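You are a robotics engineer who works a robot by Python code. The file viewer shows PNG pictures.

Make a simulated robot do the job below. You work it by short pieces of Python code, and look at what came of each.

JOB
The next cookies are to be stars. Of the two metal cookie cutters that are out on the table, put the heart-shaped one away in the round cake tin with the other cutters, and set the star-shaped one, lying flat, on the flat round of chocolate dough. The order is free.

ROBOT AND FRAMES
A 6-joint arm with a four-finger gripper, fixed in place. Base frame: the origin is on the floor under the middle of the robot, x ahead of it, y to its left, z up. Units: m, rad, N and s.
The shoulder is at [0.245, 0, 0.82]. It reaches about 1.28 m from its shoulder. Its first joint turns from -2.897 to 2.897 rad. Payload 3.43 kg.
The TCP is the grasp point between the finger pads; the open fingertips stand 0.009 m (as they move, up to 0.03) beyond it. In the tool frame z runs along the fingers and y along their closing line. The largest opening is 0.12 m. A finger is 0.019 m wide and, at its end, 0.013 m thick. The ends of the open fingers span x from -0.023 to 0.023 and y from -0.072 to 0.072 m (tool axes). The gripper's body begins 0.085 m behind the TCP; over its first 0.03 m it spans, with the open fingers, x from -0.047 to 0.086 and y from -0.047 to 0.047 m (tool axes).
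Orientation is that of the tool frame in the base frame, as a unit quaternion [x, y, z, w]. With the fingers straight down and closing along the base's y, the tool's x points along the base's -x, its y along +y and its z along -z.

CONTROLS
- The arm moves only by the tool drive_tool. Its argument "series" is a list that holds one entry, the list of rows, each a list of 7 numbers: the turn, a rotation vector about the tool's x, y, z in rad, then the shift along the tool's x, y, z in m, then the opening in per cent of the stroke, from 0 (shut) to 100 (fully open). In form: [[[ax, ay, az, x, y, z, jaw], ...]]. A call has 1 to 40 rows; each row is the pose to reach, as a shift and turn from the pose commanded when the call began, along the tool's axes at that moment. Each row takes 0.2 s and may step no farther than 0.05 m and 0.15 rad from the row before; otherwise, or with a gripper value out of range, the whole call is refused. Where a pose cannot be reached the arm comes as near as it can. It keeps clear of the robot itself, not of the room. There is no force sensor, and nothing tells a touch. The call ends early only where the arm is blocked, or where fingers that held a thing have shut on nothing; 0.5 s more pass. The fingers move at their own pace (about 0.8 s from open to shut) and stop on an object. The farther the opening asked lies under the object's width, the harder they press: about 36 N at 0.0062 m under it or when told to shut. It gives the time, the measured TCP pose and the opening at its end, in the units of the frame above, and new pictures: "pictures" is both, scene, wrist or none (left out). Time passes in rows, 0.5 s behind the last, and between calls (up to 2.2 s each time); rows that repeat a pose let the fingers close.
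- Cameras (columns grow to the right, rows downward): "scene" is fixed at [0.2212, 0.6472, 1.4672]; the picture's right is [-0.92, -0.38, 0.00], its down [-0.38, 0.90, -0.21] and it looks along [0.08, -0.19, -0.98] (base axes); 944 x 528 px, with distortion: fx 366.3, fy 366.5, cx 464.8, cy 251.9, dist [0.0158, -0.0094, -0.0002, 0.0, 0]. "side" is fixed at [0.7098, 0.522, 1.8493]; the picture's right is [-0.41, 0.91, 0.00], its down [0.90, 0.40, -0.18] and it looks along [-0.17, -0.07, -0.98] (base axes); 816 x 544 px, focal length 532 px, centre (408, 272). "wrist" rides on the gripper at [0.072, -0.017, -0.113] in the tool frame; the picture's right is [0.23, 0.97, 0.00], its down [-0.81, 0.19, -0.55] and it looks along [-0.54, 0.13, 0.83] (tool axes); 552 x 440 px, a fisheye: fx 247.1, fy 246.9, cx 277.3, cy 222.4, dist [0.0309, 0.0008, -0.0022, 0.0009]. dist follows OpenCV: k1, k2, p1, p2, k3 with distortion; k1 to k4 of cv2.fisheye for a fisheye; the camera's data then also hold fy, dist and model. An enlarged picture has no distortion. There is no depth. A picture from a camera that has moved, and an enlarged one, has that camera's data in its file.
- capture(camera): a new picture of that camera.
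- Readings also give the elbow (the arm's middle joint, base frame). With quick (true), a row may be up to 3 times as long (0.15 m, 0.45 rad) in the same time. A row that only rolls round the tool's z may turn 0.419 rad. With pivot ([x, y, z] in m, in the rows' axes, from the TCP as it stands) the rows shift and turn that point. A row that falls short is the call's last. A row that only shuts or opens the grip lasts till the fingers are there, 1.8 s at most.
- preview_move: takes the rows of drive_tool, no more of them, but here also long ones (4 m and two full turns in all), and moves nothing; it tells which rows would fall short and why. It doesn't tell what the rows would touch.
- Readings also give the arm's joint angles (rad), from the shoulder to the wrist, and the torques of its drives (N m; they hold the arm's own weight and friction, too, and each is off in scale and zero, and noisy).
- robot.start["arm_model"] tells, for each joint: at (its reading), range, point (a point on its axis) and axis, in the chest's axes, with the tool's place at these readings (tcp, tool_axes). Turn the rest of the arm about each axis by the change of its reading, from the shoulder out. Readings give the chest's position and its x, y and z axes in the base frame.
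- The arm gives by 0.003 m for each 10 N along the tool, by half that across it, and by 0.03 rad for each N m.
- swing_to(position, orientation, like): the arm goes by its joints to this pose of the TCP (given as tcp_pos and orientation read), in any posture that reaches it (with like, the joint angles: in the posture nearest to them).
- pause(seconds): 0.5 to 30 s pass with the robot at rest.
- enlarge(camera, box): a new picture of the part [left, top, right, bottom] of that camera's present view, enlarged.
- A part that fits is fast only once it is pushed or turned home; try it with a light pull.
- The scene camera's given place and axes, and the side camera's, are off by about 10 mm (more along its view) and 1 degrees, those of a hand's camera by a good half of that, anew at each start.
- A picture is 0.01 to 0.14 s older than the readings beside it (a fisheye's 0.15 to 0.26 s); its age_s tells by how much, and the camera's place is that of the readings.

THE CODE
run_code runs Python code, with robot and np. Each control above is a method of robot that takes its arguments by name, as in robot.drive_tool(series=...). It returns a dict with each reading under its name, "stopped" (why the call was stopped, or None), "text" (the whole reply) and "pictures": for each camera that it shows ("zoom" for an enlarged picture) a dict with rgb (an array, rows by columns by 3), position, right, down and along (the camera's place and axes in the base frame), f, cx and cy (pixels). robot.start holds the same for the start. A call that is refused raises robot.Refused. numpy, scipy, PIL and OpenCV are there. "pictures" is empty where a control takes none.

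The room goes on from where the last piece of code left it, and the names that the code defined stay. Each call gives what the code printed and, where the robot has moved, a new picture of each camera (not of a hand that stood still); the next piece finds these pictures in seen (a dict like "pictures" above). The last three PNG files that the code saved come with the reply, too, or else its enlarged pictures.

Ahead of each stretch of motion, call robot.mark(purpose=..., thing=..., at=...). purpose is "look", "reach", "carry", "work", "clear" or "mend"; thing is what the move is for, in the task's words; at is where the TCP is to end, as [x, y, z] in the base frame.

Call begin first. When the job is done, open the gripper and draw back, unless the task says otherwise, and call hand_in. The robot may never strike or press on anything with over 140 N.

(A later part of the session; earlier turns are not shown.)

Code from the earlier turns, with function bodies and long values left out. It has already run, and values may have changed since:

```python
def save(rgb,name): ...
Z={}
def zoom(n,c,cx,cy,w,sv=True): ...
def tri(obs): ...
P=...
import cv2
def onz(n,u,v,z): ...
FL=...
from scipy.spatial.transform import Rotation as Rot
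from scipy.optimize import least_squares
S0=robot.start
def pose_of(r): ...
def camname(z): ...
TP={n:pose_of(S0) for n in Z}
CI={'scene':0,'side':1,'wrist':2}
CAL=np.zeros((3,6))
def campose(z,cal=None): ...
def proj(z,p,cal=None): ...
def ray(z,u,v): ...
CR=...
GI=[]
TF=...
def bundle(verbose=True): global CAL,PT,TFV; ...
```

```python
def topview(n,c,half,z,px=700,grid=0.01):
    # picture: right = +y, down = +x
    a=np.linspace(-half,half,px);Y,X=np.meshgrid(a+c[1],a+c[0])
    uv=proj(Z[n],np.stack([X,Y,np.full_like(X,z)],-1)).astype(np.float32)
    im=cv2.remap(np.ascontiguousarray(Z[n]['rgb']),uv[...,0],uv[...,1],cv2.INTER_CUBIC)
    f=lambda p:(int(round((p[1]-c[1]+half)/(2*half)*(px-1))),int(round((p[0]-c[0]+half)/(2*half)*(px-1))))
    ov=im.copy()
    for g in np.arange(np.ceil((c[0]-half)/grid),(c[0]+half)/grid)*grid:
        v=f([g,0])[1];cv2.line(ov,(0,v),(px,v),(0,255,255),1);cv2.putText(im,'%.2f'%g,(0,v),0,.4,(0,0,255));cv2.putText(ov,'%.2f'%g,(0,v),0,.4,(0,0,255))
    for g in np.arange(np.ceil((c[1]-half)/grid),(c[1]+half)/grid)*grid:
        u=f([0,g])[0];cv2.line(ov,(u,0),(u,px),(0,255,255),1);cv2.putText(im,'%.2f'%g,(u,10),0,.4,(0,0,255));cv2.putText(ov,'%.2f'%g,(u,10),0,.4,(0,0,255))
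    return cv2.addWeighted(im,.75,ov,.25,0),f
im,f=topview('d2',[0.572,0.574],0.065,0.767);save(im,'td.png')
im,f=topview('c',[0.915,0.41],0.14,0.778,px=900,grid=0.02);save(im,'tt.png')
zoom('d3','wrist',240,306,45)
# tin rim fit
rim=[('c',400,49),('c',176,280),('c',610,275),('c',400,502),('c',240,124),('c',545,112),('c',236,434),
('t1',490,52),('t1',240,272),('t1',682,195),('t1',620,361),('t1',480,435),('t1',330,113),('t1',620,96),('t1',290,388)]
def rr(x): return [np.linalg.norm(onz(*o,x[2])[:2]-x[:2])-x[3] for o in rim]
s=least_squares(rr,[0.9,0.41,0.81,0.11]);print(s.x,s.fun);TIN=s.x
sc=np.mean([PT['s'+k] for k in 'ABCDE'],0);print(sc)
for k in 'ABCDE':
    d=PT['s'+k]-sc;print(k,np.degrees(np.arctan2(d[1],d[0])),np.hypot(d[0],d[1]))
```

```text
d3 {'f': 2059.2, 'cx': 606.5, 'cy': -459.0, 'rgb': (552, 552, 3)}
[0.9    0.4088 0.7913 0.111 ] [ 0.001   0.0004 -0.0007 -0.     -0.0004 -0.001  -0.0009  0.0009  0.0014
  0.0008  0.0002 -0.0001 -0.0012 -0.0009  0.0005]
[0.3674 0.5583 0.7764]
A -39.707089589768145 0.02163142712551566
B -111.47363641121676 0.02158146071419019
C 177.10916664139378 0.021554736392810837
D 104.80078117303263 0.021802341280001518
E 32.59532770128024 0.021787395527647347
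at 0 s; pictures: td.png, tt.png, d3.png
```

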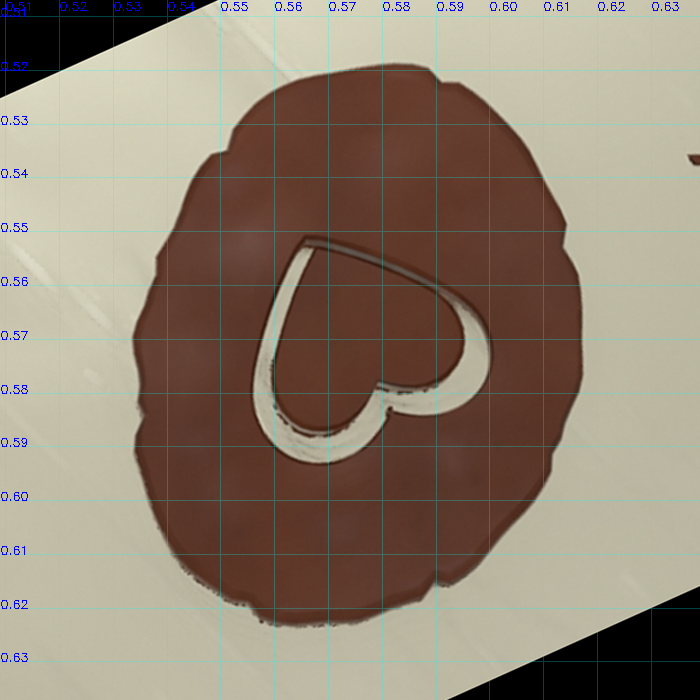

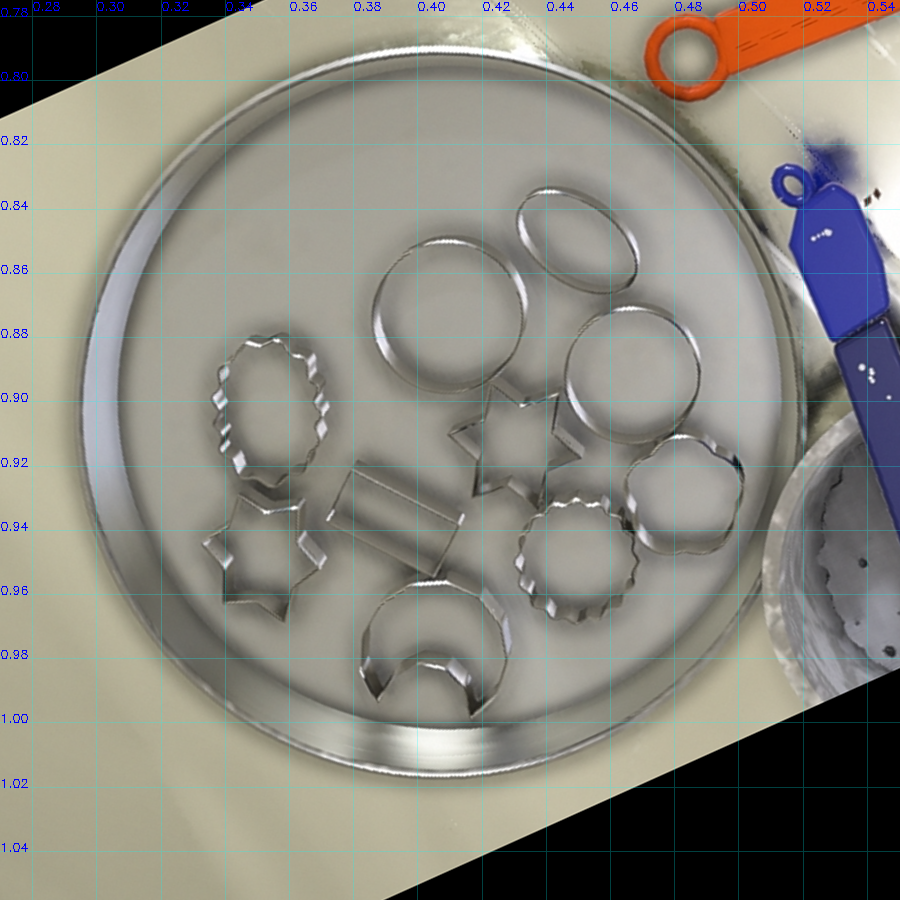

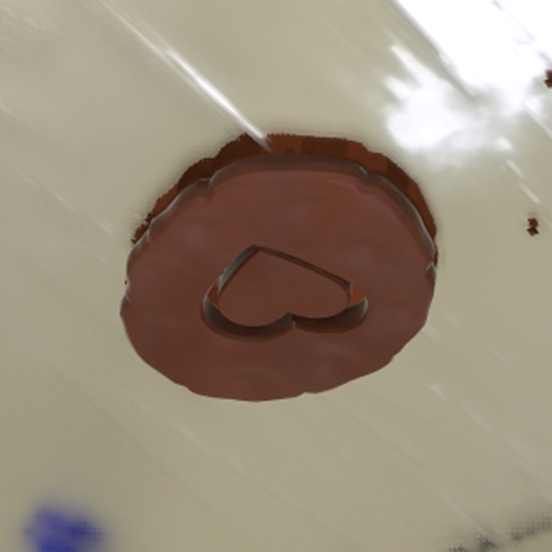

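```python
R0=np.diag([-1.,1,-1])
def Ryaw(d): return Rot.from_euler('z',d,degrees=True).as_matrix()@R0
CMD={'p':np.array(S0['tcp_pos'],float),'R':R0.copy(),'w':0.12}
def bez(ctrl,t):
    c=[np.array(x,float) for x in ctrl]
    while len(c)>1: c=[a*(1-t)+b*t for a,b in zip(c[:-1],c[1:])]
    return c[0]
def plan(ctrl,R1,w1,n,rot=(0,1),jaw=(0,1)):
    ctrl=[CMD['p']]+list(ctrl)
    ts=np.linspace(0,1,400);pts=np.array([bez(ctrl,t) for t in ts])
    L=np.r_[0,np.cumsum(np.linalg.norm(np.diff(pts,axis=0),axis=1))]
    rv=Rot.from_matrix(CMD['R'].T@R1).as_rotvec();rows=[]
    sm=lambda u:(lambda u:u*u*(3-2*u))(np.clip(u,0,1))
    for i in range(1,n+1):
        u=i/n;p=bez(ctrl,np.interp(sm(u)*L[-1],L,ts)) if L[-1]>1e-9 else ctrl[-1]
        w=CMD['w']+(w1-CMD['w'])*np.clip((u-jaw[0])/(jaw[1]-jaw[0]),0,1)
        rows.append([*(rv*sm((u-rot[0])/(rot[1]-rot[0]))),*(CMD['R'].T@(p-CMD['p'])),w/0.12*100])
    return [[float(x) for x in r] for r in rows],{'p':np.array(ctrl[-1],float),'R':R1,'w':w1}
def go(pl):
    global LAST
    rows,end=pl
    LAST=robot.drive_tool(series=[rows]);CMD.update(end)
    print(LAST['text']);p,R=pose_of(LAST)
    print('err',p-CMD['p'],Rot.from_matrix(R@CMD['R'].T).as_rotvec(),LAST['stopped'])
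_zoom=zoom
def zoom(n,*a,**k):
    z=_zoom(n,*a,**k);TP[n]=pose_of(LAST);return z
tgt=np.array([sc[0],sc[1],0.845])
pl=plan([[sc[0]-0.01,sc[1],0.97],tgt],Ryaw(14.7),0.06,11,jaw=(0,0.7))
pv=robot.preview_move(series=[pl[0]]);print(pv['text'])
```

```text
every row is in reach
at 0 s; pictures: scene, wrist, side
```

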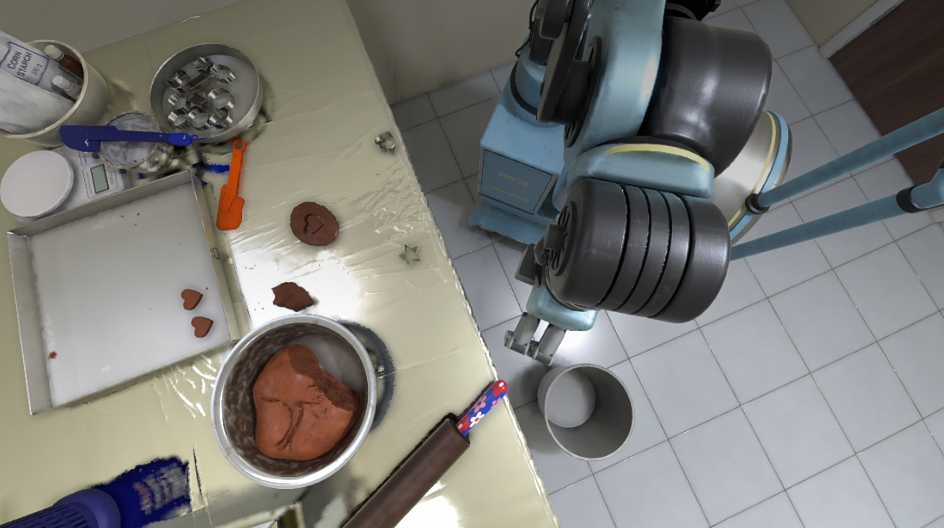

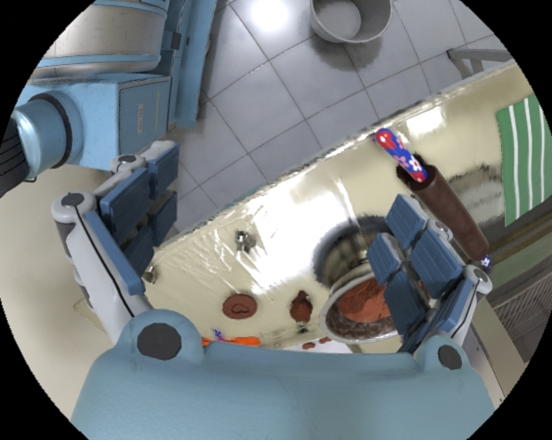

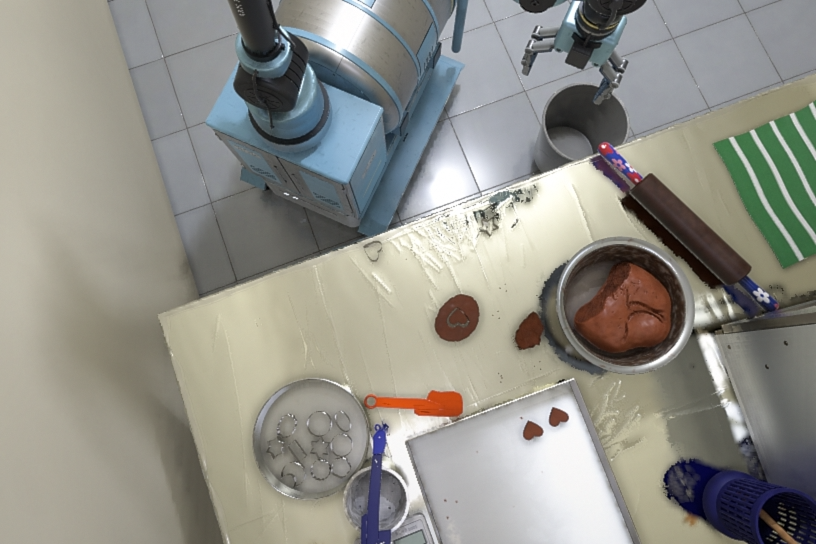

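```python
robot.mark(purpose='reach',thing='star-shaped cookie cutter',at=[float(sc[0]),float(sc[1]),0.794])
go(pl)
zoom('v1','wrist',275,260,150);zoom('v2','side',490,215,150);zoom('v3','scene',400,250,150)
```

```text
t: 3.4
tcp_pos: [0.366, 0.5574, 0.8435]
orientation: [-0.129, 0.992, 0.001, -0.002]
opening: 0.0607
joint angles: [-1.381, 0.169, 0.0, 2.089, -0.009, 1.567, 1.122]
joint torques: [0.19, -32.02, 1.21, -15.39, -0.09, -0.21, -0.19]
elbow: [0.2596, 0.0834, 1.3114]
joints allow a turn about the tool's z of: [1.92, -4.014]
chest position: [0.2557, 0.0001, 0.8169]
chest axes: [[0.9999, 0.0003, -0.0132], [-0.0003, 1.0, -0.0001], [0.0132, 0.0001, 0.9999]]
err [-0.0014 -0.0009 -0.0015] [0.0015 0.0042 0.0021] None
v1 {'f': 840.8, 'cx': 284.7, 'cy': 135.3, 'rgb': (552, 552, 3)}
v2 {'f': 2893.6, 'cx': -38.1, 'cy': 582.1, 'rgb': (544, 816, 3)}
v3 {'f': 2288.0, 'cx': 875.6, 'cy': 273.2, 'rgb': (523, 944, 3)}
at 3 s; pictures: scene, wrist, side, v1.png, v2.png, v3.png
```

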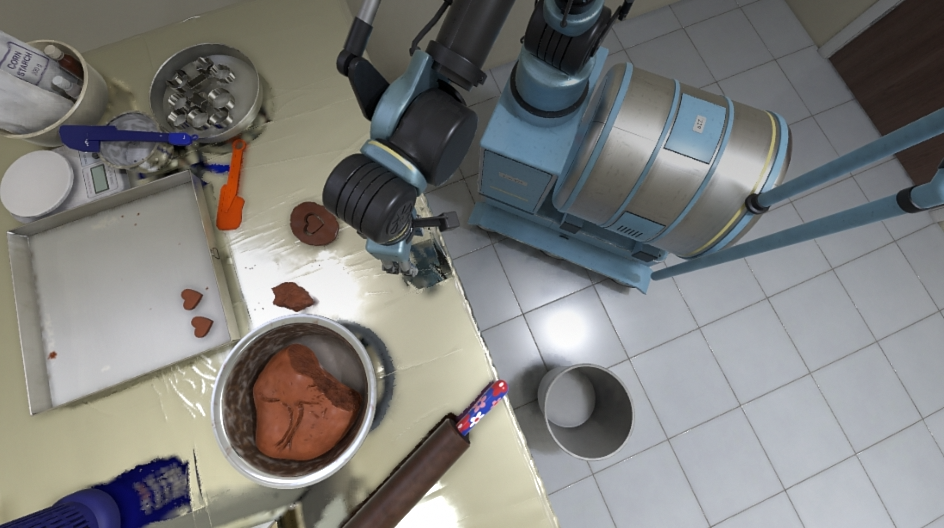

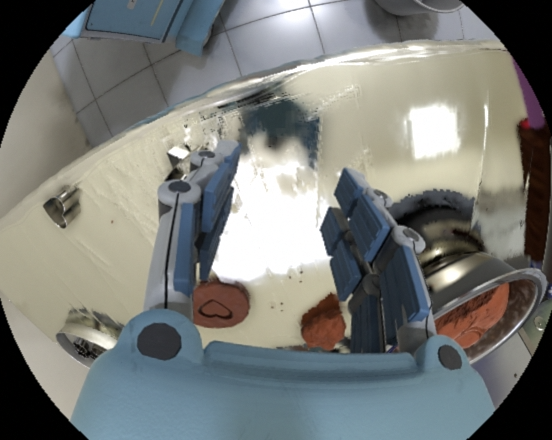

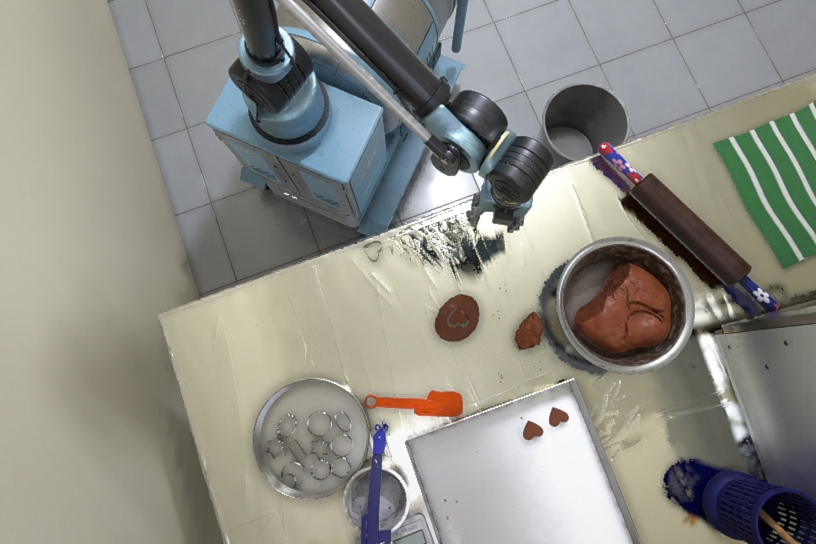

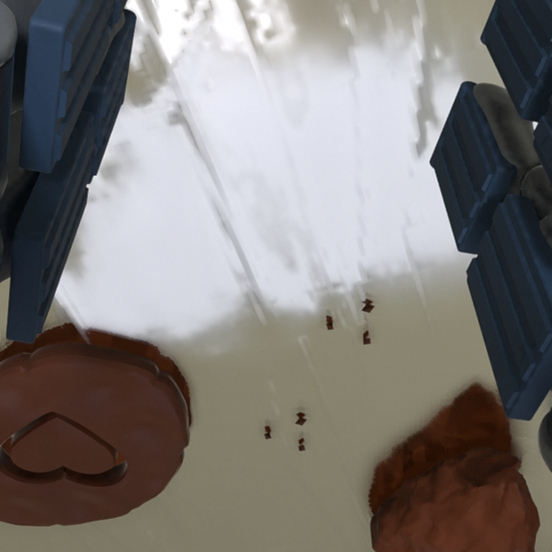

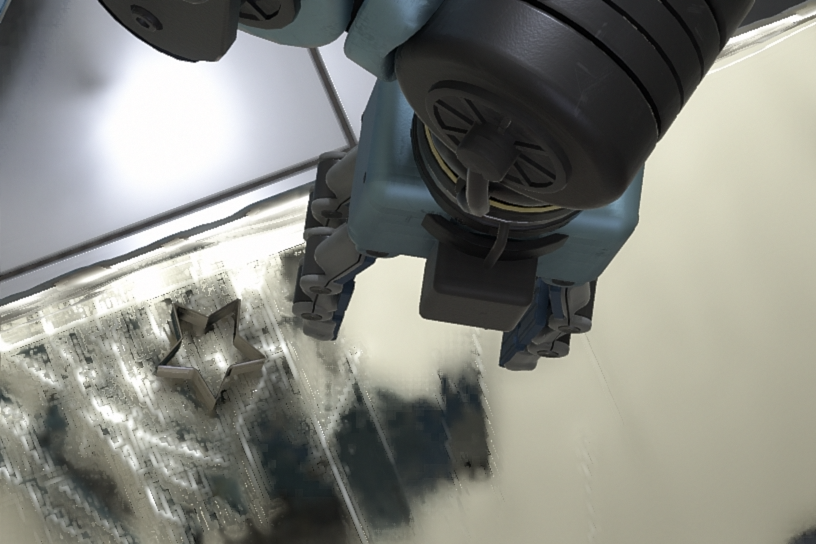

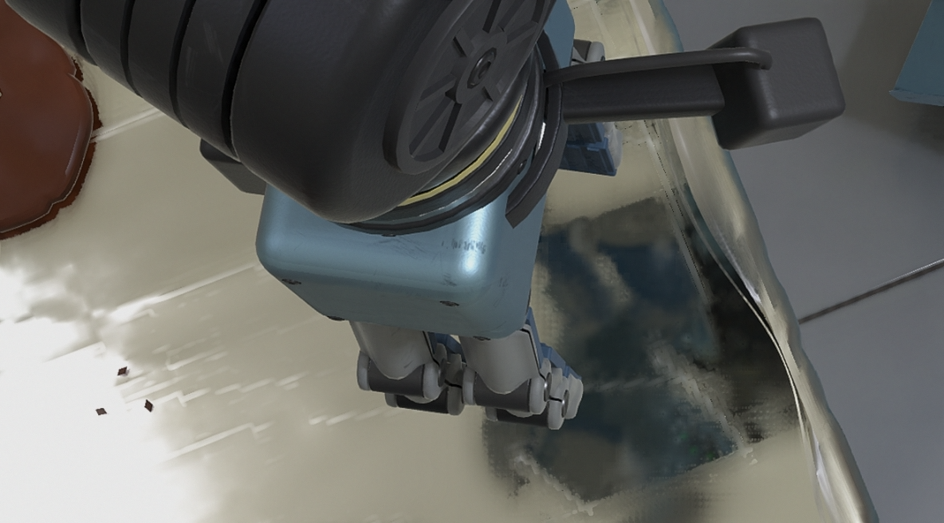

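```python
zoom('s3','side',454,230,70);zoom('s4','wrist',190,160,80);zoom('s5','scene',415,212,80)
```

```text
s3 {'f': 6200.6, 'cx': -128.2, 'cy': 761.6, 'rgb': (544, 816, 3)}
s4 {'f': 1395.6, 'cx': 822.9, 'cy': 668.7, 'rgb': (552, 552, 3)}
s5 {'f': 4278.5, 'cx': 1052.9, 'cy': 727.0, 'rgb': (523, 944, 3)}
at 3 s; pictures: s3.png, s4.png, s5.png
```

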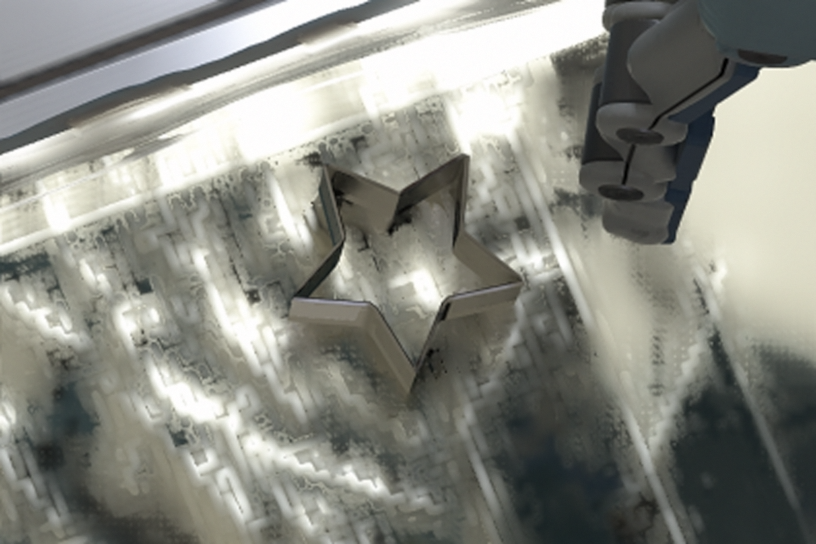

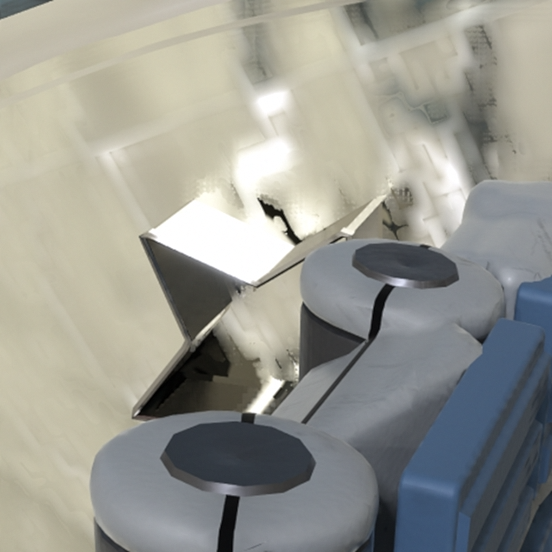

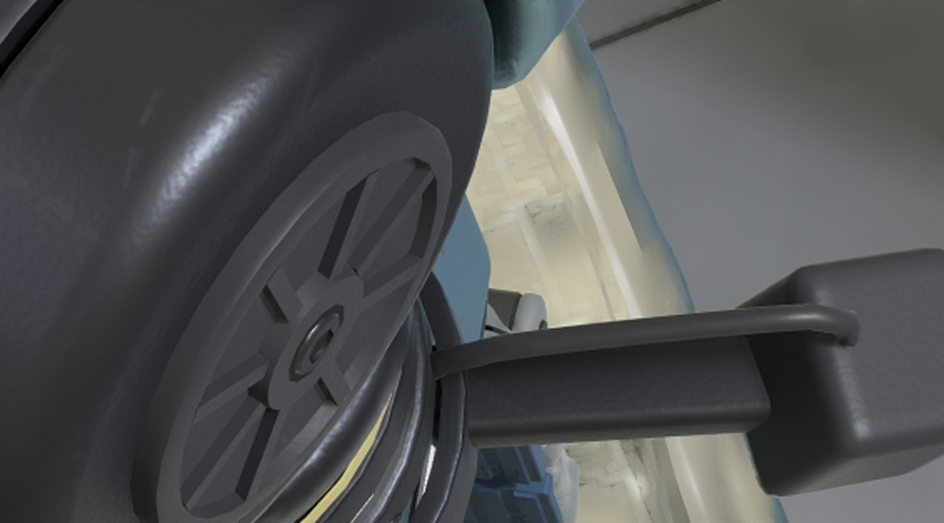

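```python
zoom('h3','side',373,251,70);zoom('h4','wrist',75,210,90);zoom('g6','wrist',285,200,170)
```

```text
h3 {'f': 6200.6, 'cx': 816.0, 'cy': 516.8, 'rgb': (544, 816, 3)}
h4 {'f': 718.5, 'cx': 1074.7, 'cy': 330.5, 'rgb': (552, 552, 3)}
g6 {'f': 739.4, 'cx': 248.9, 'cy': 351.4, 'rgb': (552, 552, 3)}
at 3 s; pictures: h3.png, h4.png, g6.png
```

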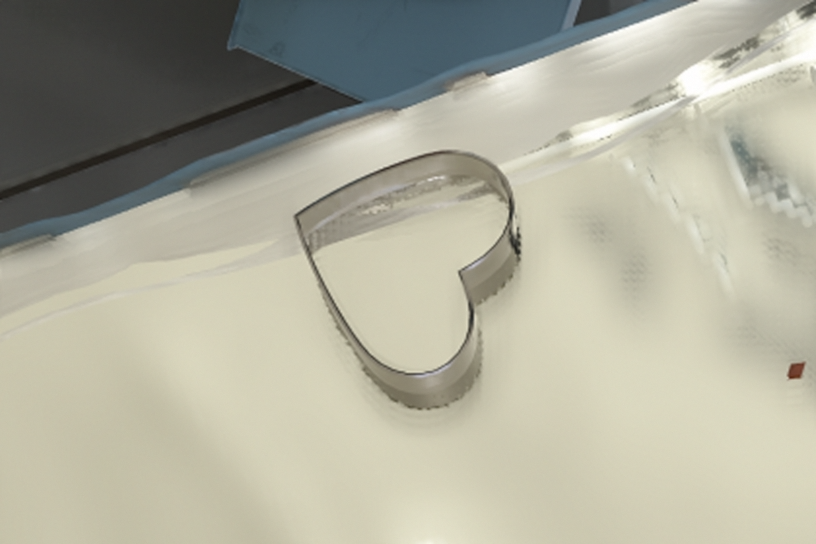

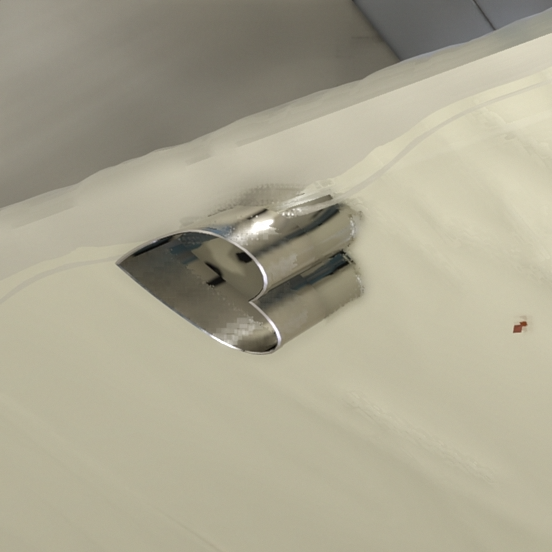

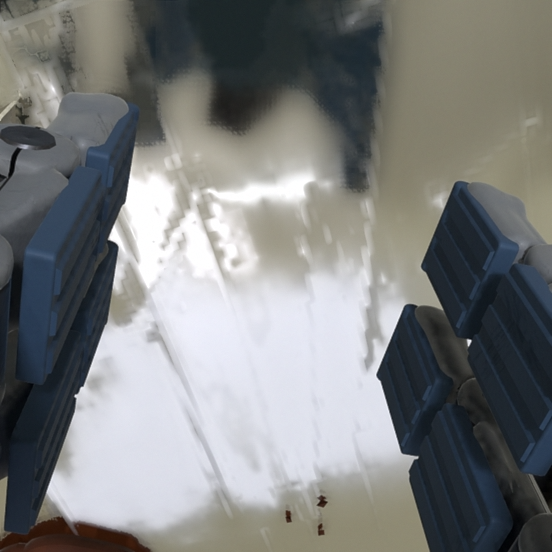

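```python
P['nB']=[('s3',326,165),('s4',141,236)];P['nA']=[('s3',293,298),('s4',133,416)];P['nC']=[('s3',467,154),('s4',346,235)]
P['nBC']=[('s3',399,194),('s4',252,287)]
P['htip'].append(('h4',116,263));P['hnotch'].append(('h4',250,301));P['c7'].append(('h4',519,327))
for k,o in {'c1':(329,323),'c2':(368,306),'c3':(366,338),'c4':(300,419),'c5':(267,433),'c6':(301,445),'dtip':(51,412)}.items(): P[k].append(('v1',*o))
TF['to2']=([0.0229,0.0303,0.028],[0.0004,0.001,0.004],[('g6',138,105,1,-1),('g6',458,181,1,1),('g6',377,374,-1,1),('s3',674,241,-1,-1),('v2',500,364,-1,1)])
TF['ti2']=([0.0048,0.0303,0.028],[0.0004,0.001,0.004],[('g6',117,243,-1,-1),('g6',422,266,1,1),('g6',407,304,-1,1)])
TF['j2b']=([0.0246,0.043,-0.036],[0.0005,.01,.01],[('s4',238,455,1,-1),('s3',639,135,-1,-1),('v2',568,329,-1,1)])
TF['j3b']=([0.0245,0.043,-0.002],[0.0005,.01,.01],[('s4',405,263,1,-1),('s3',620,192,-1,-1),('v2',548,354,-1,1)])
bundle()
zt=np.mean([PT[k][2] for k in('nA','nB','nC','nBC')])
V=np.array([onz('s3',u,v,zt) for u,v in[(293,298),(326,165),(467,154),(522,283),(415,372)]]);sc=V.mean(0);print(sc)
for d in V-sc: print(np.degrees(np.arctan2(d[1],d[0])),np.hypot(d[0],d[1]))
```

```text
cost 47.39153455990565 185
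[[ 0.0045  0.001  -0.007  -0.      0.0015 -0.0023]
 [ 0.0028 -0.0028 -0.0046 -0.004  -0.0006  0.0012]
 [-0.0051  0.0034  0.0094 -0.0096  0.0004  0.0019]]
[ 0.0236  0.504  -0.0001  0.2188  0.0006]
htip [0.5168 0.3356 0.7765] [0.0005 0.0006 0.0013]
hnotch [0.5139 0.3665 0.776 ] [0.0005 0.0005 0.0013]
sA [0.3853 0.5432 0.7759] [0.0004 0.0003 0.0012]
sB [0.3607 0.537  0.7765] [0.0004 0.0004 0.0012]
sC [0.3471 0.5582 0.7756] [0.0003 0.0003 0.0012]
sD [0.3631 0.5783 0.7753] [0.0003 0.0004 0.0012]
sE [0.3871 0.5689 0.776 ] [0.0004 0.0003 0.0012]
dtip [0.5528 0.5645 0.7684] [0.0005 0.0004 0.0013]
dn1 [0.6172 0.5888 0.7663] [0.0006 0.0005 0.0015]
dn2 [0.5362 0.55   0.7657] [0.0005 0.0004 0.0015]
oring [0.7957 0.4819 0.764 ] [0.001  0.0008 0.0018]
bring [0.8283 0.5159 0.8309] [0.001  0.0008 0.0017]
moon [0.999  0.4156 0.7823] [0.0013 0.0011 0.0019]
pin [0.1203 0.7097 0.801 ] [0.0005 0.0008 0.0018]
c1 [0.479  0.6298 0.7619] [0.0005 0.0004 0.0013]
c2 [0.4663 0.6366 0.7623] [0.0005 0.0004 0.0013]
c3 [0.4792 0.6437 0.762 ] [0.0006 0.0004 0.0013]
c4 [0.525  0.6446 0.7621] [0.0006 0.0004 0.0013]
c5 [0.5375 0.638  0.7618] [0.0006 0.0004 0.0013]
c6 [0.5381 0.6519 0.7619] [0.0006 0.0005 0.0013]
c7 [0.5032 0.4273 0.7615] [0.0008 0.0005 0.0014]
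nB [0.3956 0.4725 0.7762] [0.0004 0.0004 0.0013]
nA [0.4207 0.4771 0.776 ] [0.0004 0.0003 0.0013]
nC [0.3834 0.4951 0.7763] [0.0003 0.0003 0.0013]
nBC [0.3953 0.4866 0.7767] [0.0004 0.0003 0.0013]
{'to': array([0.023 , 0.0601, 0.0093]), 'ti': array([0.0048, 0.0602, 0.0095]), 'j2': array([ 0.0244,  0.0736, -0.0546]), 'j3': array([ 0.0243,  0.0729, -0.0203]), 'to2': array([0.023 , 0.0302, 0.025 ]), 'ti2': array([0.0047, 0.0305, 0.0254]), 'j2b': array([ 0.0242,  0.0428, -0.0375]), 'j3b': array([ 0.0243,  0.042 , -0.004 ])}
('g2', 338, 227) [ 4.1 -0.6]
('b', 524, 67) [-0.5 -2.4]
('b', 65, 238) [-1.1 -3.8]
('dtip', ('d1', 545, 258)) [-0.2 -3.6]
[0.4051 0.492  0.7763]
-43.90611272133899 0.021678635099517157
-115.84101355670789 0.021600344724618876
172.4180834738394 0.021867379866104306
99.90754629369965 0.021622102450386
28.195969506900237 0.021776662548133846
at 3 s; pictures: none, as the robot has not moved
```

```python
def zat(n,u,v,xy):
    o,d=ray(Z[n],u,v);t=(np.array(xy[:2])-o[:2])@d[:2]/(d[:2]@d[:2]);return o+t*d
print('mirror',zat('h4',343,252,PT['hnotch']),zat('s4',200,195,PT['nB']),zat('h1',493,348,PT['hnotch']),zat('w1',405,243,PT['sD']))
CMD['p']=pose_of(LAST)[0];CMD['R']=Rot.from_rotvec([.002,.005,.002]).as_matrix()@CMD['R']
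robot.mark(purpose='reach',thing='star-shaped cookie cutter',at=[float(sc[0]),float(sc[1]),0.793])
go(plan([[sc[0],sc[1],0.843],[sc[0],sc[1],0.818]],Ryaw(10.2),0.06,6))
zoom('v4','wrist',285,195,150)
```

```text
mirror [0.5145 0.3672 0.7457] [0.3958 0.4728 0.7568] [0.514  0.3666 0.7441] [0.363  0.5786 0.7477]
t: 5.0
tcp_pos: [0.4062, 0.492, 0.8193]
orientation: [-0.091, 0.996, 0.001, -0.001]
opening: 0.0607
joint angles: [-1.281, 0.094, 0.0, 2.168, -0.01, 1.564, 1.1]
joint torques: [0.15, -27.86, -0.06, -14.57, -0.09, -0.08, -0.06]
elbow: [0.2561, 0.0441, 1.3129]
joints allow a turn about the tool's z of: [1.92, -4.014]
chest position: [0.2557, 0.0, 0.8169]
chest axes: [[0.9999, 0.0001, -0.0132], [-0.0001, 1.0, -0.0001], [0.0132, 0.0001, 0.9999]]
err [ 0.0011 -0.      0.0013] [0.0018 0.0022 0.0042] None
v4 {'f': 848.6, 'cx': 245.8, 'cy': 379.5, 'rgb': (552, 552, 3)}
at 5 s; pictures: scene, wrist, side, v4.png
```

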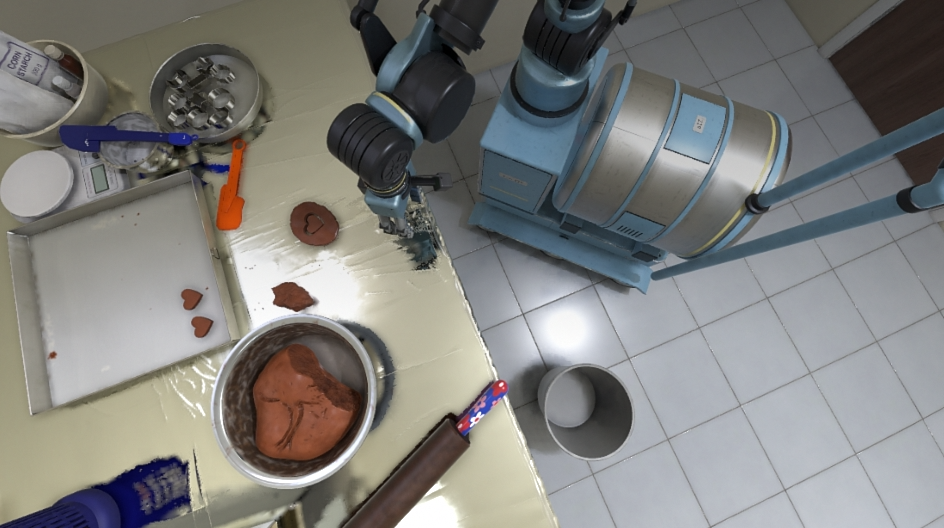

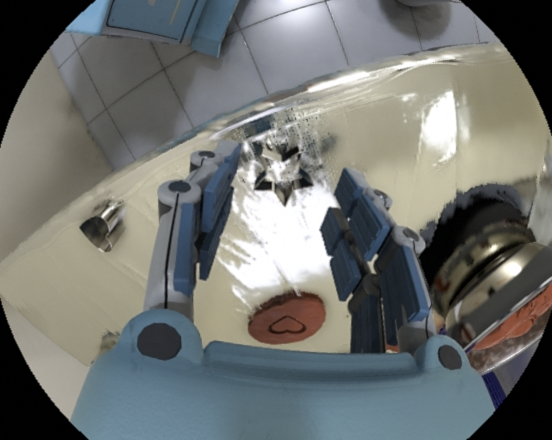

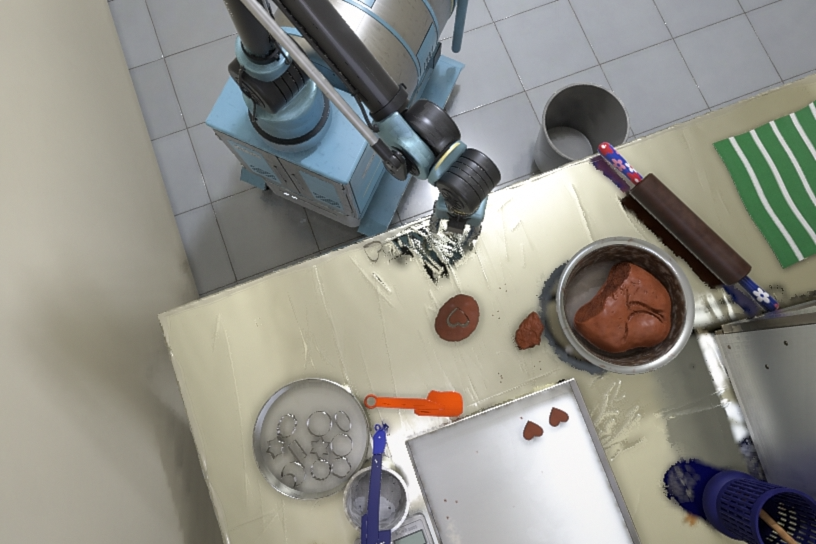

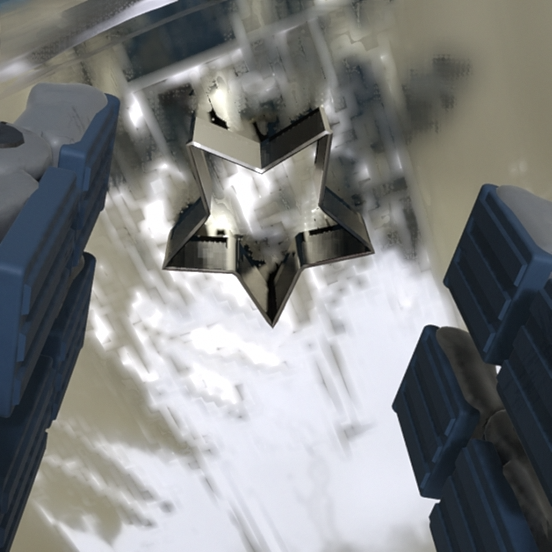

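```python
V2=np.array([onz('v4',u,v,zt) for u,v in[(163,268),(189,145),(331,131),(374,251),(272,327)]]);print(V2,V2-V,V2.mean(0))
for d in V2-V2.mean(0): print(np.degrees(np.arctan2(d[1],d[0])),np.hypot(d[0],d[1]))
t,R=pose_of(LAST);print((V2-t)@R)
zoom('s6','side',454,230,70)
```

```text
[[0.4212 0.4772 0.7763]
 [0.3963 0.4728 0.7763]
 [0.3838 0.4952 0.7763]
 [0.4014 0.5135 0.7763]
 [0.4249 0.5024 0.7763]] [[0.0005 0.0002 0.    ]
 [0.0006 0.0003 0.    ]
 [0.0003 0.0003 0.    ]
 [0.     0.0001 0.    ]
 [0.0006 0.0001 0.    ]] [0.4055 0.4922 0.7763]
-43.753640611966226 0.021742428038141914
-115.46365633850162 0.021464645300303977
172.29147843708046 0.02194856162141195
100.91606036066757 0.02164589858354961
27.8076634814691 0.02190208677522024
[[-0.0122 -0.0174  0.0429]
 [ 0.0131 -0.0171  0.043 ]
 [ 0.0214  0.0071  0.043 ]
 [ 0.0007  0.0219  0.043 ]
 [-0.0204  0.0068  0.043 ]]
s6 {'f': 6200.6, 'cx': -128.2, 'cy': 761.6, 'rgb': (544, 816, 3)}
at 5 s; pictures: s6.png
```

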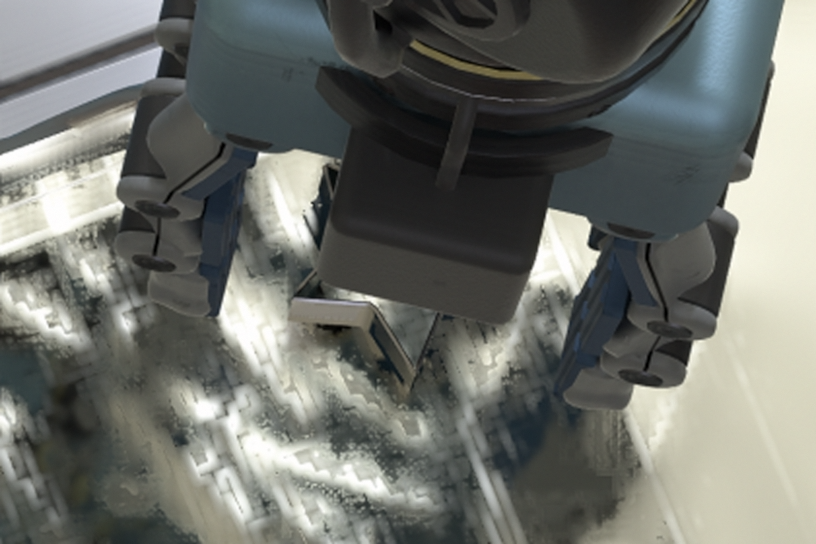

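```python
CMD['p']=pose_of(LAST)[0]
sc=V2.mean(0)
def addjaw(pl,ws):
    rows,end=pl
    for w in ws: rows.append(rows[-1][:6]+[w/0.12*100])
    end['w']=ws[-1];return rows,end
go(addjaw(plan([[sc[0],sc[1],0.7925]],Ryaw(10.1),0.052,4),[0.042,0.034,0.027,0.027]))
zoom('v5','wrist',285,185,130);zoom('s7','side',454,230,70)
```

```text
t: 7.6
tcp_pos: [0.4037, 0.4931, 0.7921]
orientation: [-0.087, 0.996, -0.001, 0.0]
opening: 0.0314
joint angles: [-1.283, 0.133, 0.0, 2.236, -0.012, 1.567, 1.11]
joint torques: [0.21, -27.84, 0.12, -13.89, -0.05, -0.11, 0.04]
elbow: [0.2629, 0.0618, 1.3145]
joints allow a turn about the tool's z of: [1.92, -4.014]
chest position: [0.2557, 0.0, 0.8169]
chest axes: [[0.9999, 0.0, -0.0132], [0.0, 1.0, -0.0001], [0.0132, 0.0001, 0.9999]]
err [-0.0018  0.0009 -0.0004] [-0.002  -0.0002 -0.002 ] None
v5 {'f': 984.1, 'cx': 241.7, 'cy': 436.6, 'rgb': (552, 552, 3)}
s7 {'f': 6200.6, 'cx': -128.2, 'cy': 761.6, 'rgb': (544, 816, 3)}
at 8 s; pictures: scene, wrist, side, v5.png, s7.png
```

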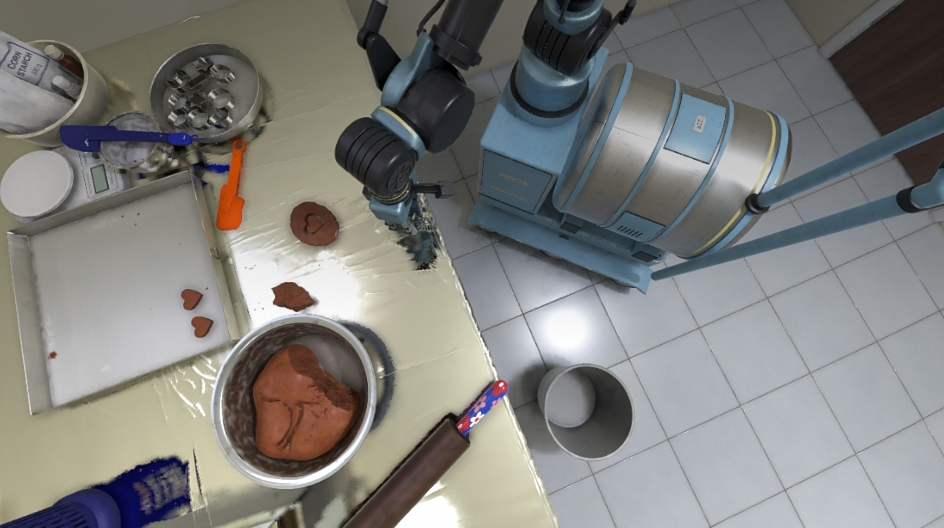

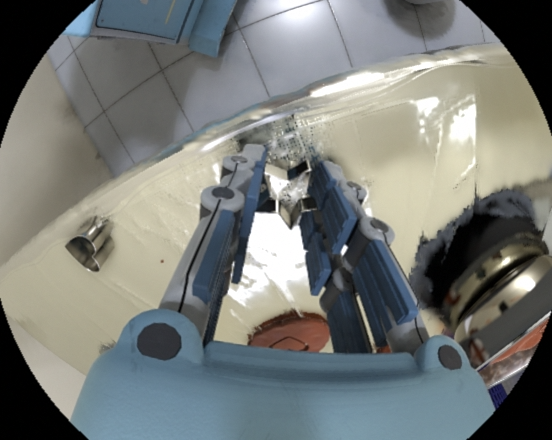

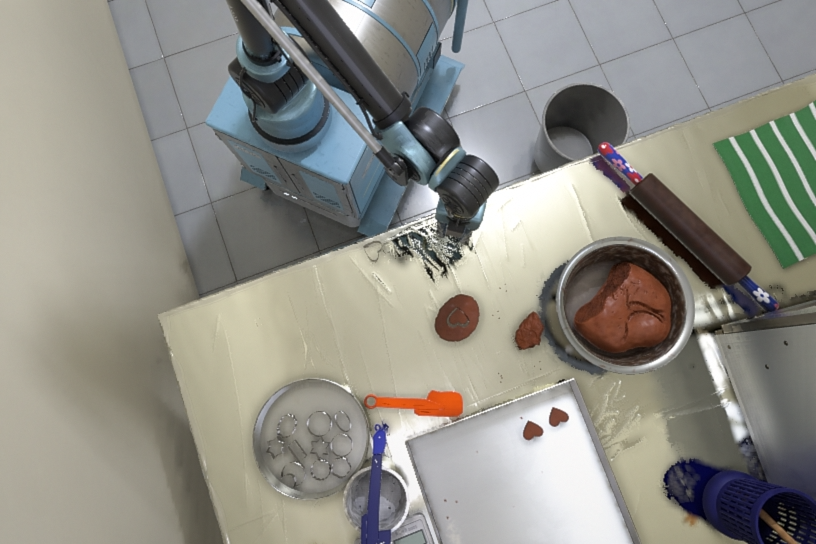

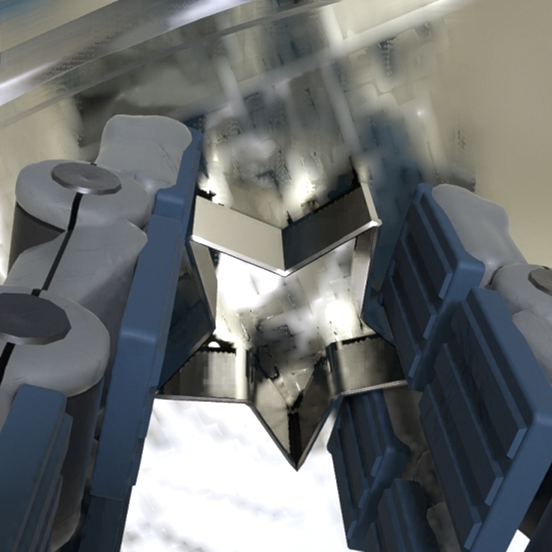

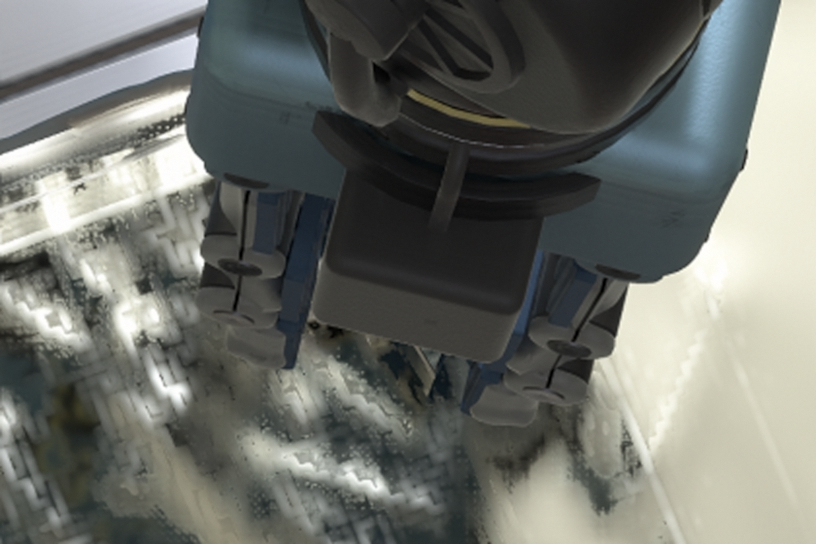

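```python
GR=pose_of(LAST)
SV=(np.array([onz('v5',u,v,zt) for u,v in[(190,237),(380,222),(297,470),(284,275)]])-GR[0])@GR[1];print(SV)
CMD['p']=(CMD['p']+GR[0])/2
D=np.array([0.566,0.575])
robot.mark(purpose='carry',thing='star-shaped cookie cutter',at=[0.566,0.575,0.799])
go(plan([[CMD['p'][0],CMD['p'][1],0.87],[D[0],D[1],0.88],[D[0],D[1],0.815]],Ryaw(8),0.027,10,rot=(0.2,0.9)))
zoom('v6','wrist',285,185,170);zoom('s8','side',457,318,100);zoom('d4','scene',315,224,120)
```

```text
[[ 0.0107 -0.0148  0.0158]
 [ 0.0185  0.0094  0.0158]
 [-0.0234  0.0092  0.0158]
 [ 0.0082 -0.0011  0.0158]]
t: 10.1
tcp_pos: [0.5653, 0.575, 0.8153]
orientation: [-0.071, 0.997, 0.002, 0.001]
opening: 0.0314
joint angles: [-1.082, 0.344, 0.0, 2.101, -0.012, 1.559, 0.939]
joint torques: [0.69, -41.0, 0.91, -15.1, -0.23, -0.14, -0.08]
elbow: [0.3229, 0.1489, 1.2912]
joints allow a turn about the tool's z of: [2.094, -3.84]
chest position: [0.2558, 0.0, 0.8168]
chest axes: [[0.9999, 0.0, -0.0133], [0.0, 1.0, -0.0001], [0.0133, 0.0001, 0.9999]]
err [-0.0007  0.      0.0003] [ 0.0041 -0.0017  0.0026] None
v6 {'f': 728.1, 'cx': 248.7, 'cy': 400.9, 'rgb': (552, 552, 3)}
s8 {'f': 4340.4, 'cx': 8.2, 'cy': -103.4, 'rgb': (544, 816, 3)}
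d4 {'f': 2854.2, 'cx': 1635.0, 'cy': 478.2, 'rgb': (523, 944, 3)}
at 10 s; pictures: scene, wrist, side, v6.png, s8.png, d4.png
```

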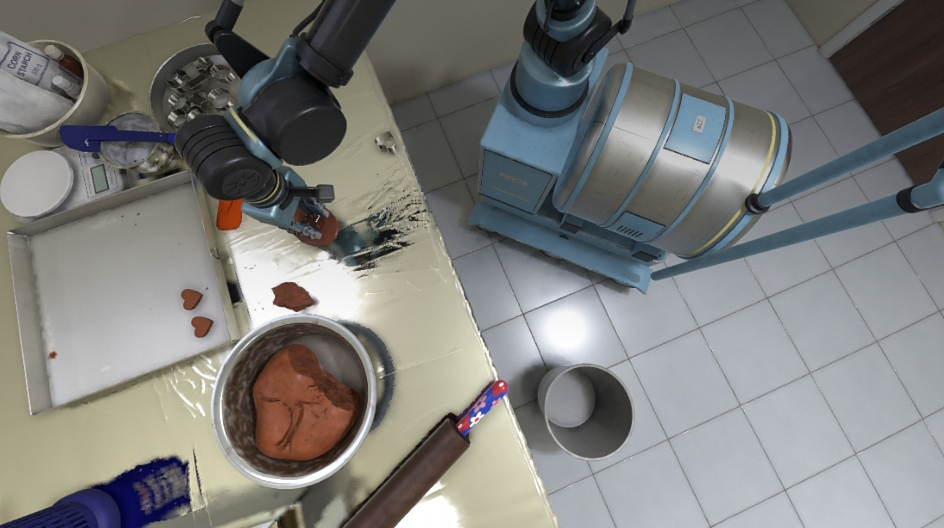

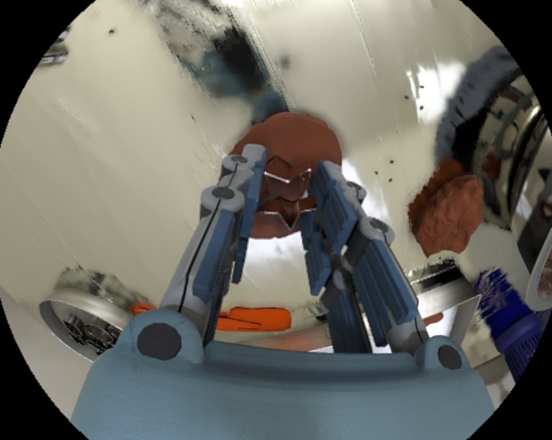

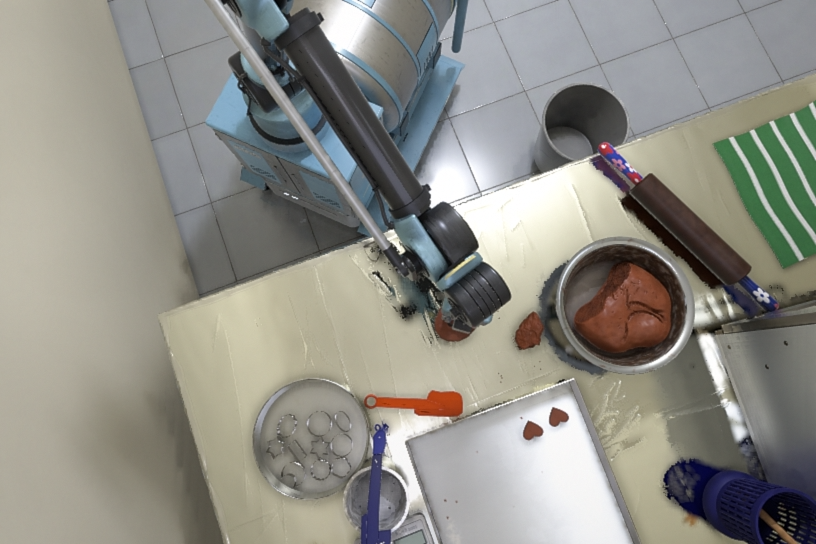

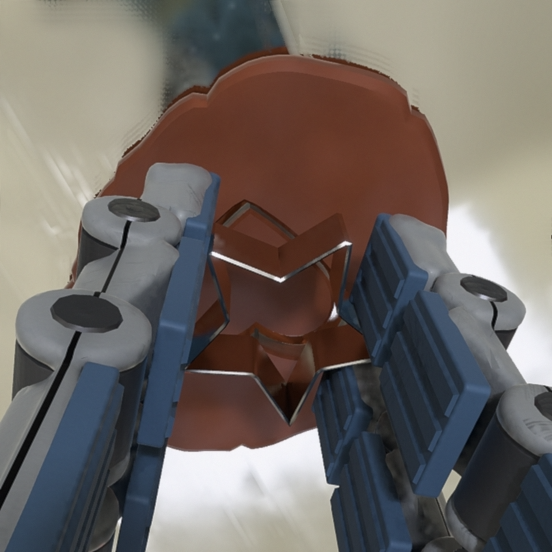

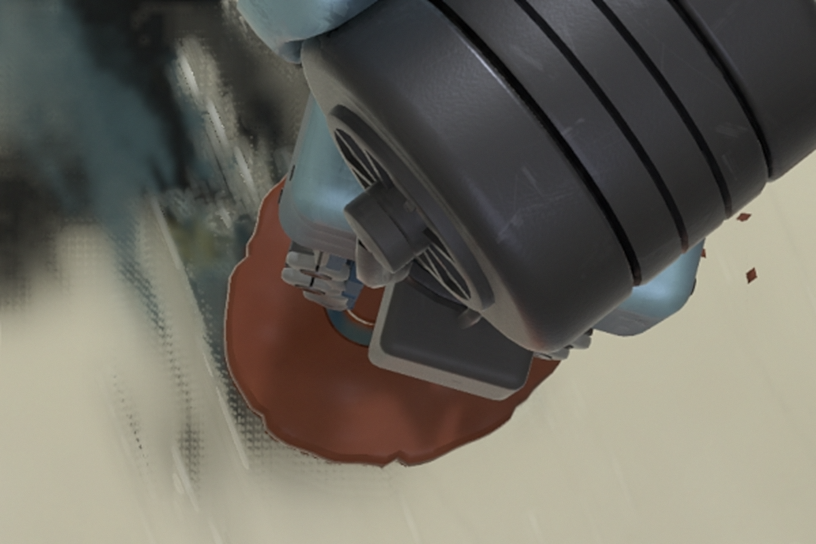

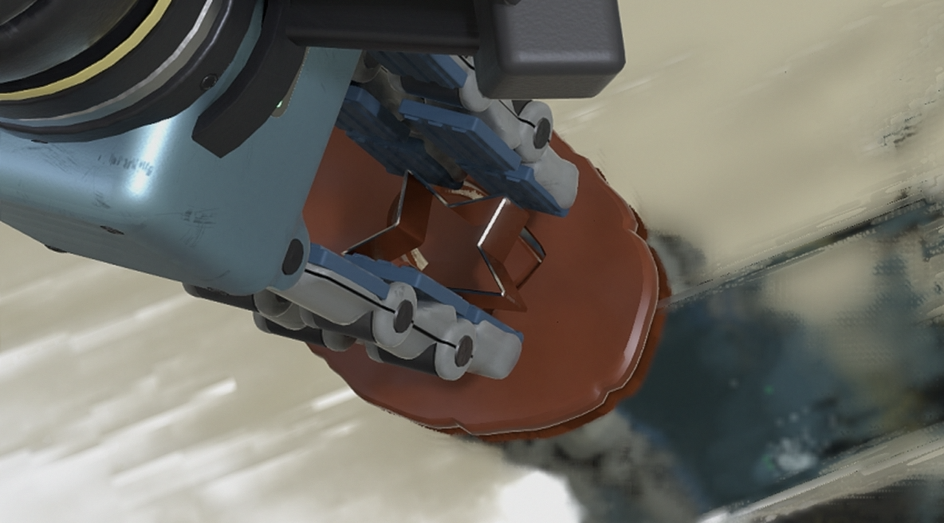

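```python
for k,o in {'Ctop':[('v6',351,242),('d4',503,295)],'Cbot':[('v6',341,213),('d4',526,311)],'Etop':[('v6',290,425),('d4',346,252)],'Btop':[('v6',210,253),('d4',506,198)],'Atop':[('v6',184,371),('d4',408,171)],
 'dtip':[('v6',246,199),('d1',547,259),('d2',410,183)],'dtip2':[('v6',246,199),('d2',410,183)],'ptip':[('v6',250,209),('d2',413,195)],'dn2':[('v6',208,96),('d2',383,102)],'dn3':[('v6',411,105),('d2',547,121)],'dn1':[('v6',243,446),('d2',398,457)]}.items():
    print(k,*tri(o))
zoom('t2','wrist',95,325,110)
```

```text
Ctop [0.544  0.5811 0.7969] [np.float64(5.326670748394677e-05), np.float64(5.326670748395213e-05)]
Cbot [0.5442 0.5811 0.7815] [np.float64(4.8736337127144515e-05), np.float64(4.873633712696704e-05)]
Etop [0.5837 0.5864 0.7992] [np.float64(0.0003403612684010031), np.float64(0.0003403612684006965)]
Btop [0.5562 0.5584 0.7943] [np.float64(0.00018874730340950486), np.float64(0.0001887473034095222)]
Atop [0.5802 0.5619 0.7977] [np.float64(0.000308808516906873), np.float64(0.00030880851690691044)]
dtip [0.5527 0.5646 0.7667] [np.float64(0.0004978111218256324), np.float64(0.0006254074708030729), np.float64(0.0004716219952315828)]
dtip2 [0.5527 0.5642 0.7684] [np.float64(7.90815717193914e-06), np.float64(7.908157171811323e-06)]
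ptip [0.5549 0.5661 0.7667] [np.float64(5.1519184388923535e-05), np.float64(5.151918438910889e-05)]
dn2 [0.5364 0.5498 0.767 ] [np.float64(0.00013307685844387614), np.float64(0.0001330768584439111)]
dn3 [0.5234 0.5896 0.7629] [np.float64(0.0002617134084613785), np.float64(0.0002617134084614493)]
dn1 [0.6166 0.5885 0.7665] [np.float64(5.957487212833082e-05), np.float64(5.957487212815199e-05)]
t2 {'f': 521.9, 'cx': 850.2, 'cy': -55.6, 'rgb': (552, 552, 3)}
at 10 s; pictures: t2.png
```

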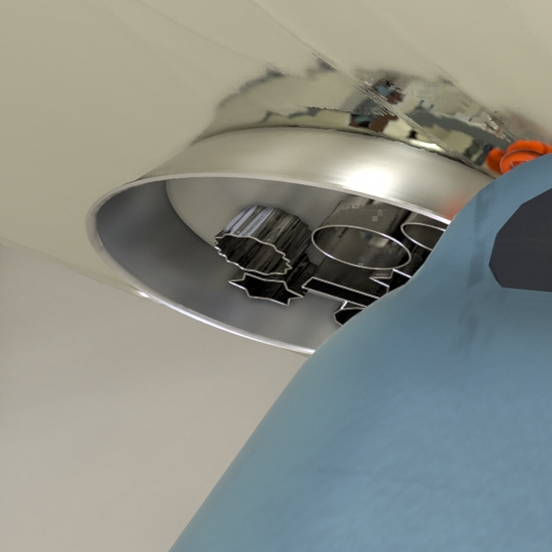

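```python
def camR(z): return np.array([z['right'],z['down'],z['along']]).T
for n in ['w1','v1','g6','v4','v5','v6','t2']:
    t,R=TP[n];z=Z[n];print(n,z['position'],(np.array(z['position'])-t)@R,Rot.from_matrix(R.T@camR(z)).as_rotvec())
r=robot.capture(camera='wrist');print(r['text'])
```

```text
w1 [0.0695 0.5509 1.1286] [ 0.0735 -0.017  -0.1122] [-0.4923 -0.3947  1.2964]
v1 [0.3    0.523  0.9573] [ 0.073  -0.0161 -0.1136] [-0.4942 -0.392   1.2953]
g6 [0.3    0.523  0.9573] [ 0.073  -0.0161 -0.1136] [-0.4942 -0.392   1.2953]
v4 [0.3366 0.4626 0.9327] [ 0.074  -0.0161 -0.1133] [-0.4961 -0.3916  1.2977]
v5 [0.3361 0.464  0.9065] [ 0.0716 -0.0172 -0.1144] [-0.4961 -0.3907  1.2987]
v6 [0.4947 0.5468 0.9274] [ 0.0736 -0.0175 -0.1123] [-0.4953 -0.3922  1.2942]
t2 [0.4947 0.5468 0.9274] [ 0.0736 -0.0175 -0.1123] [-0.4953 -0.3922  1.2942]
taken
at 10 s; pictures: none, as the robot has not moved
```

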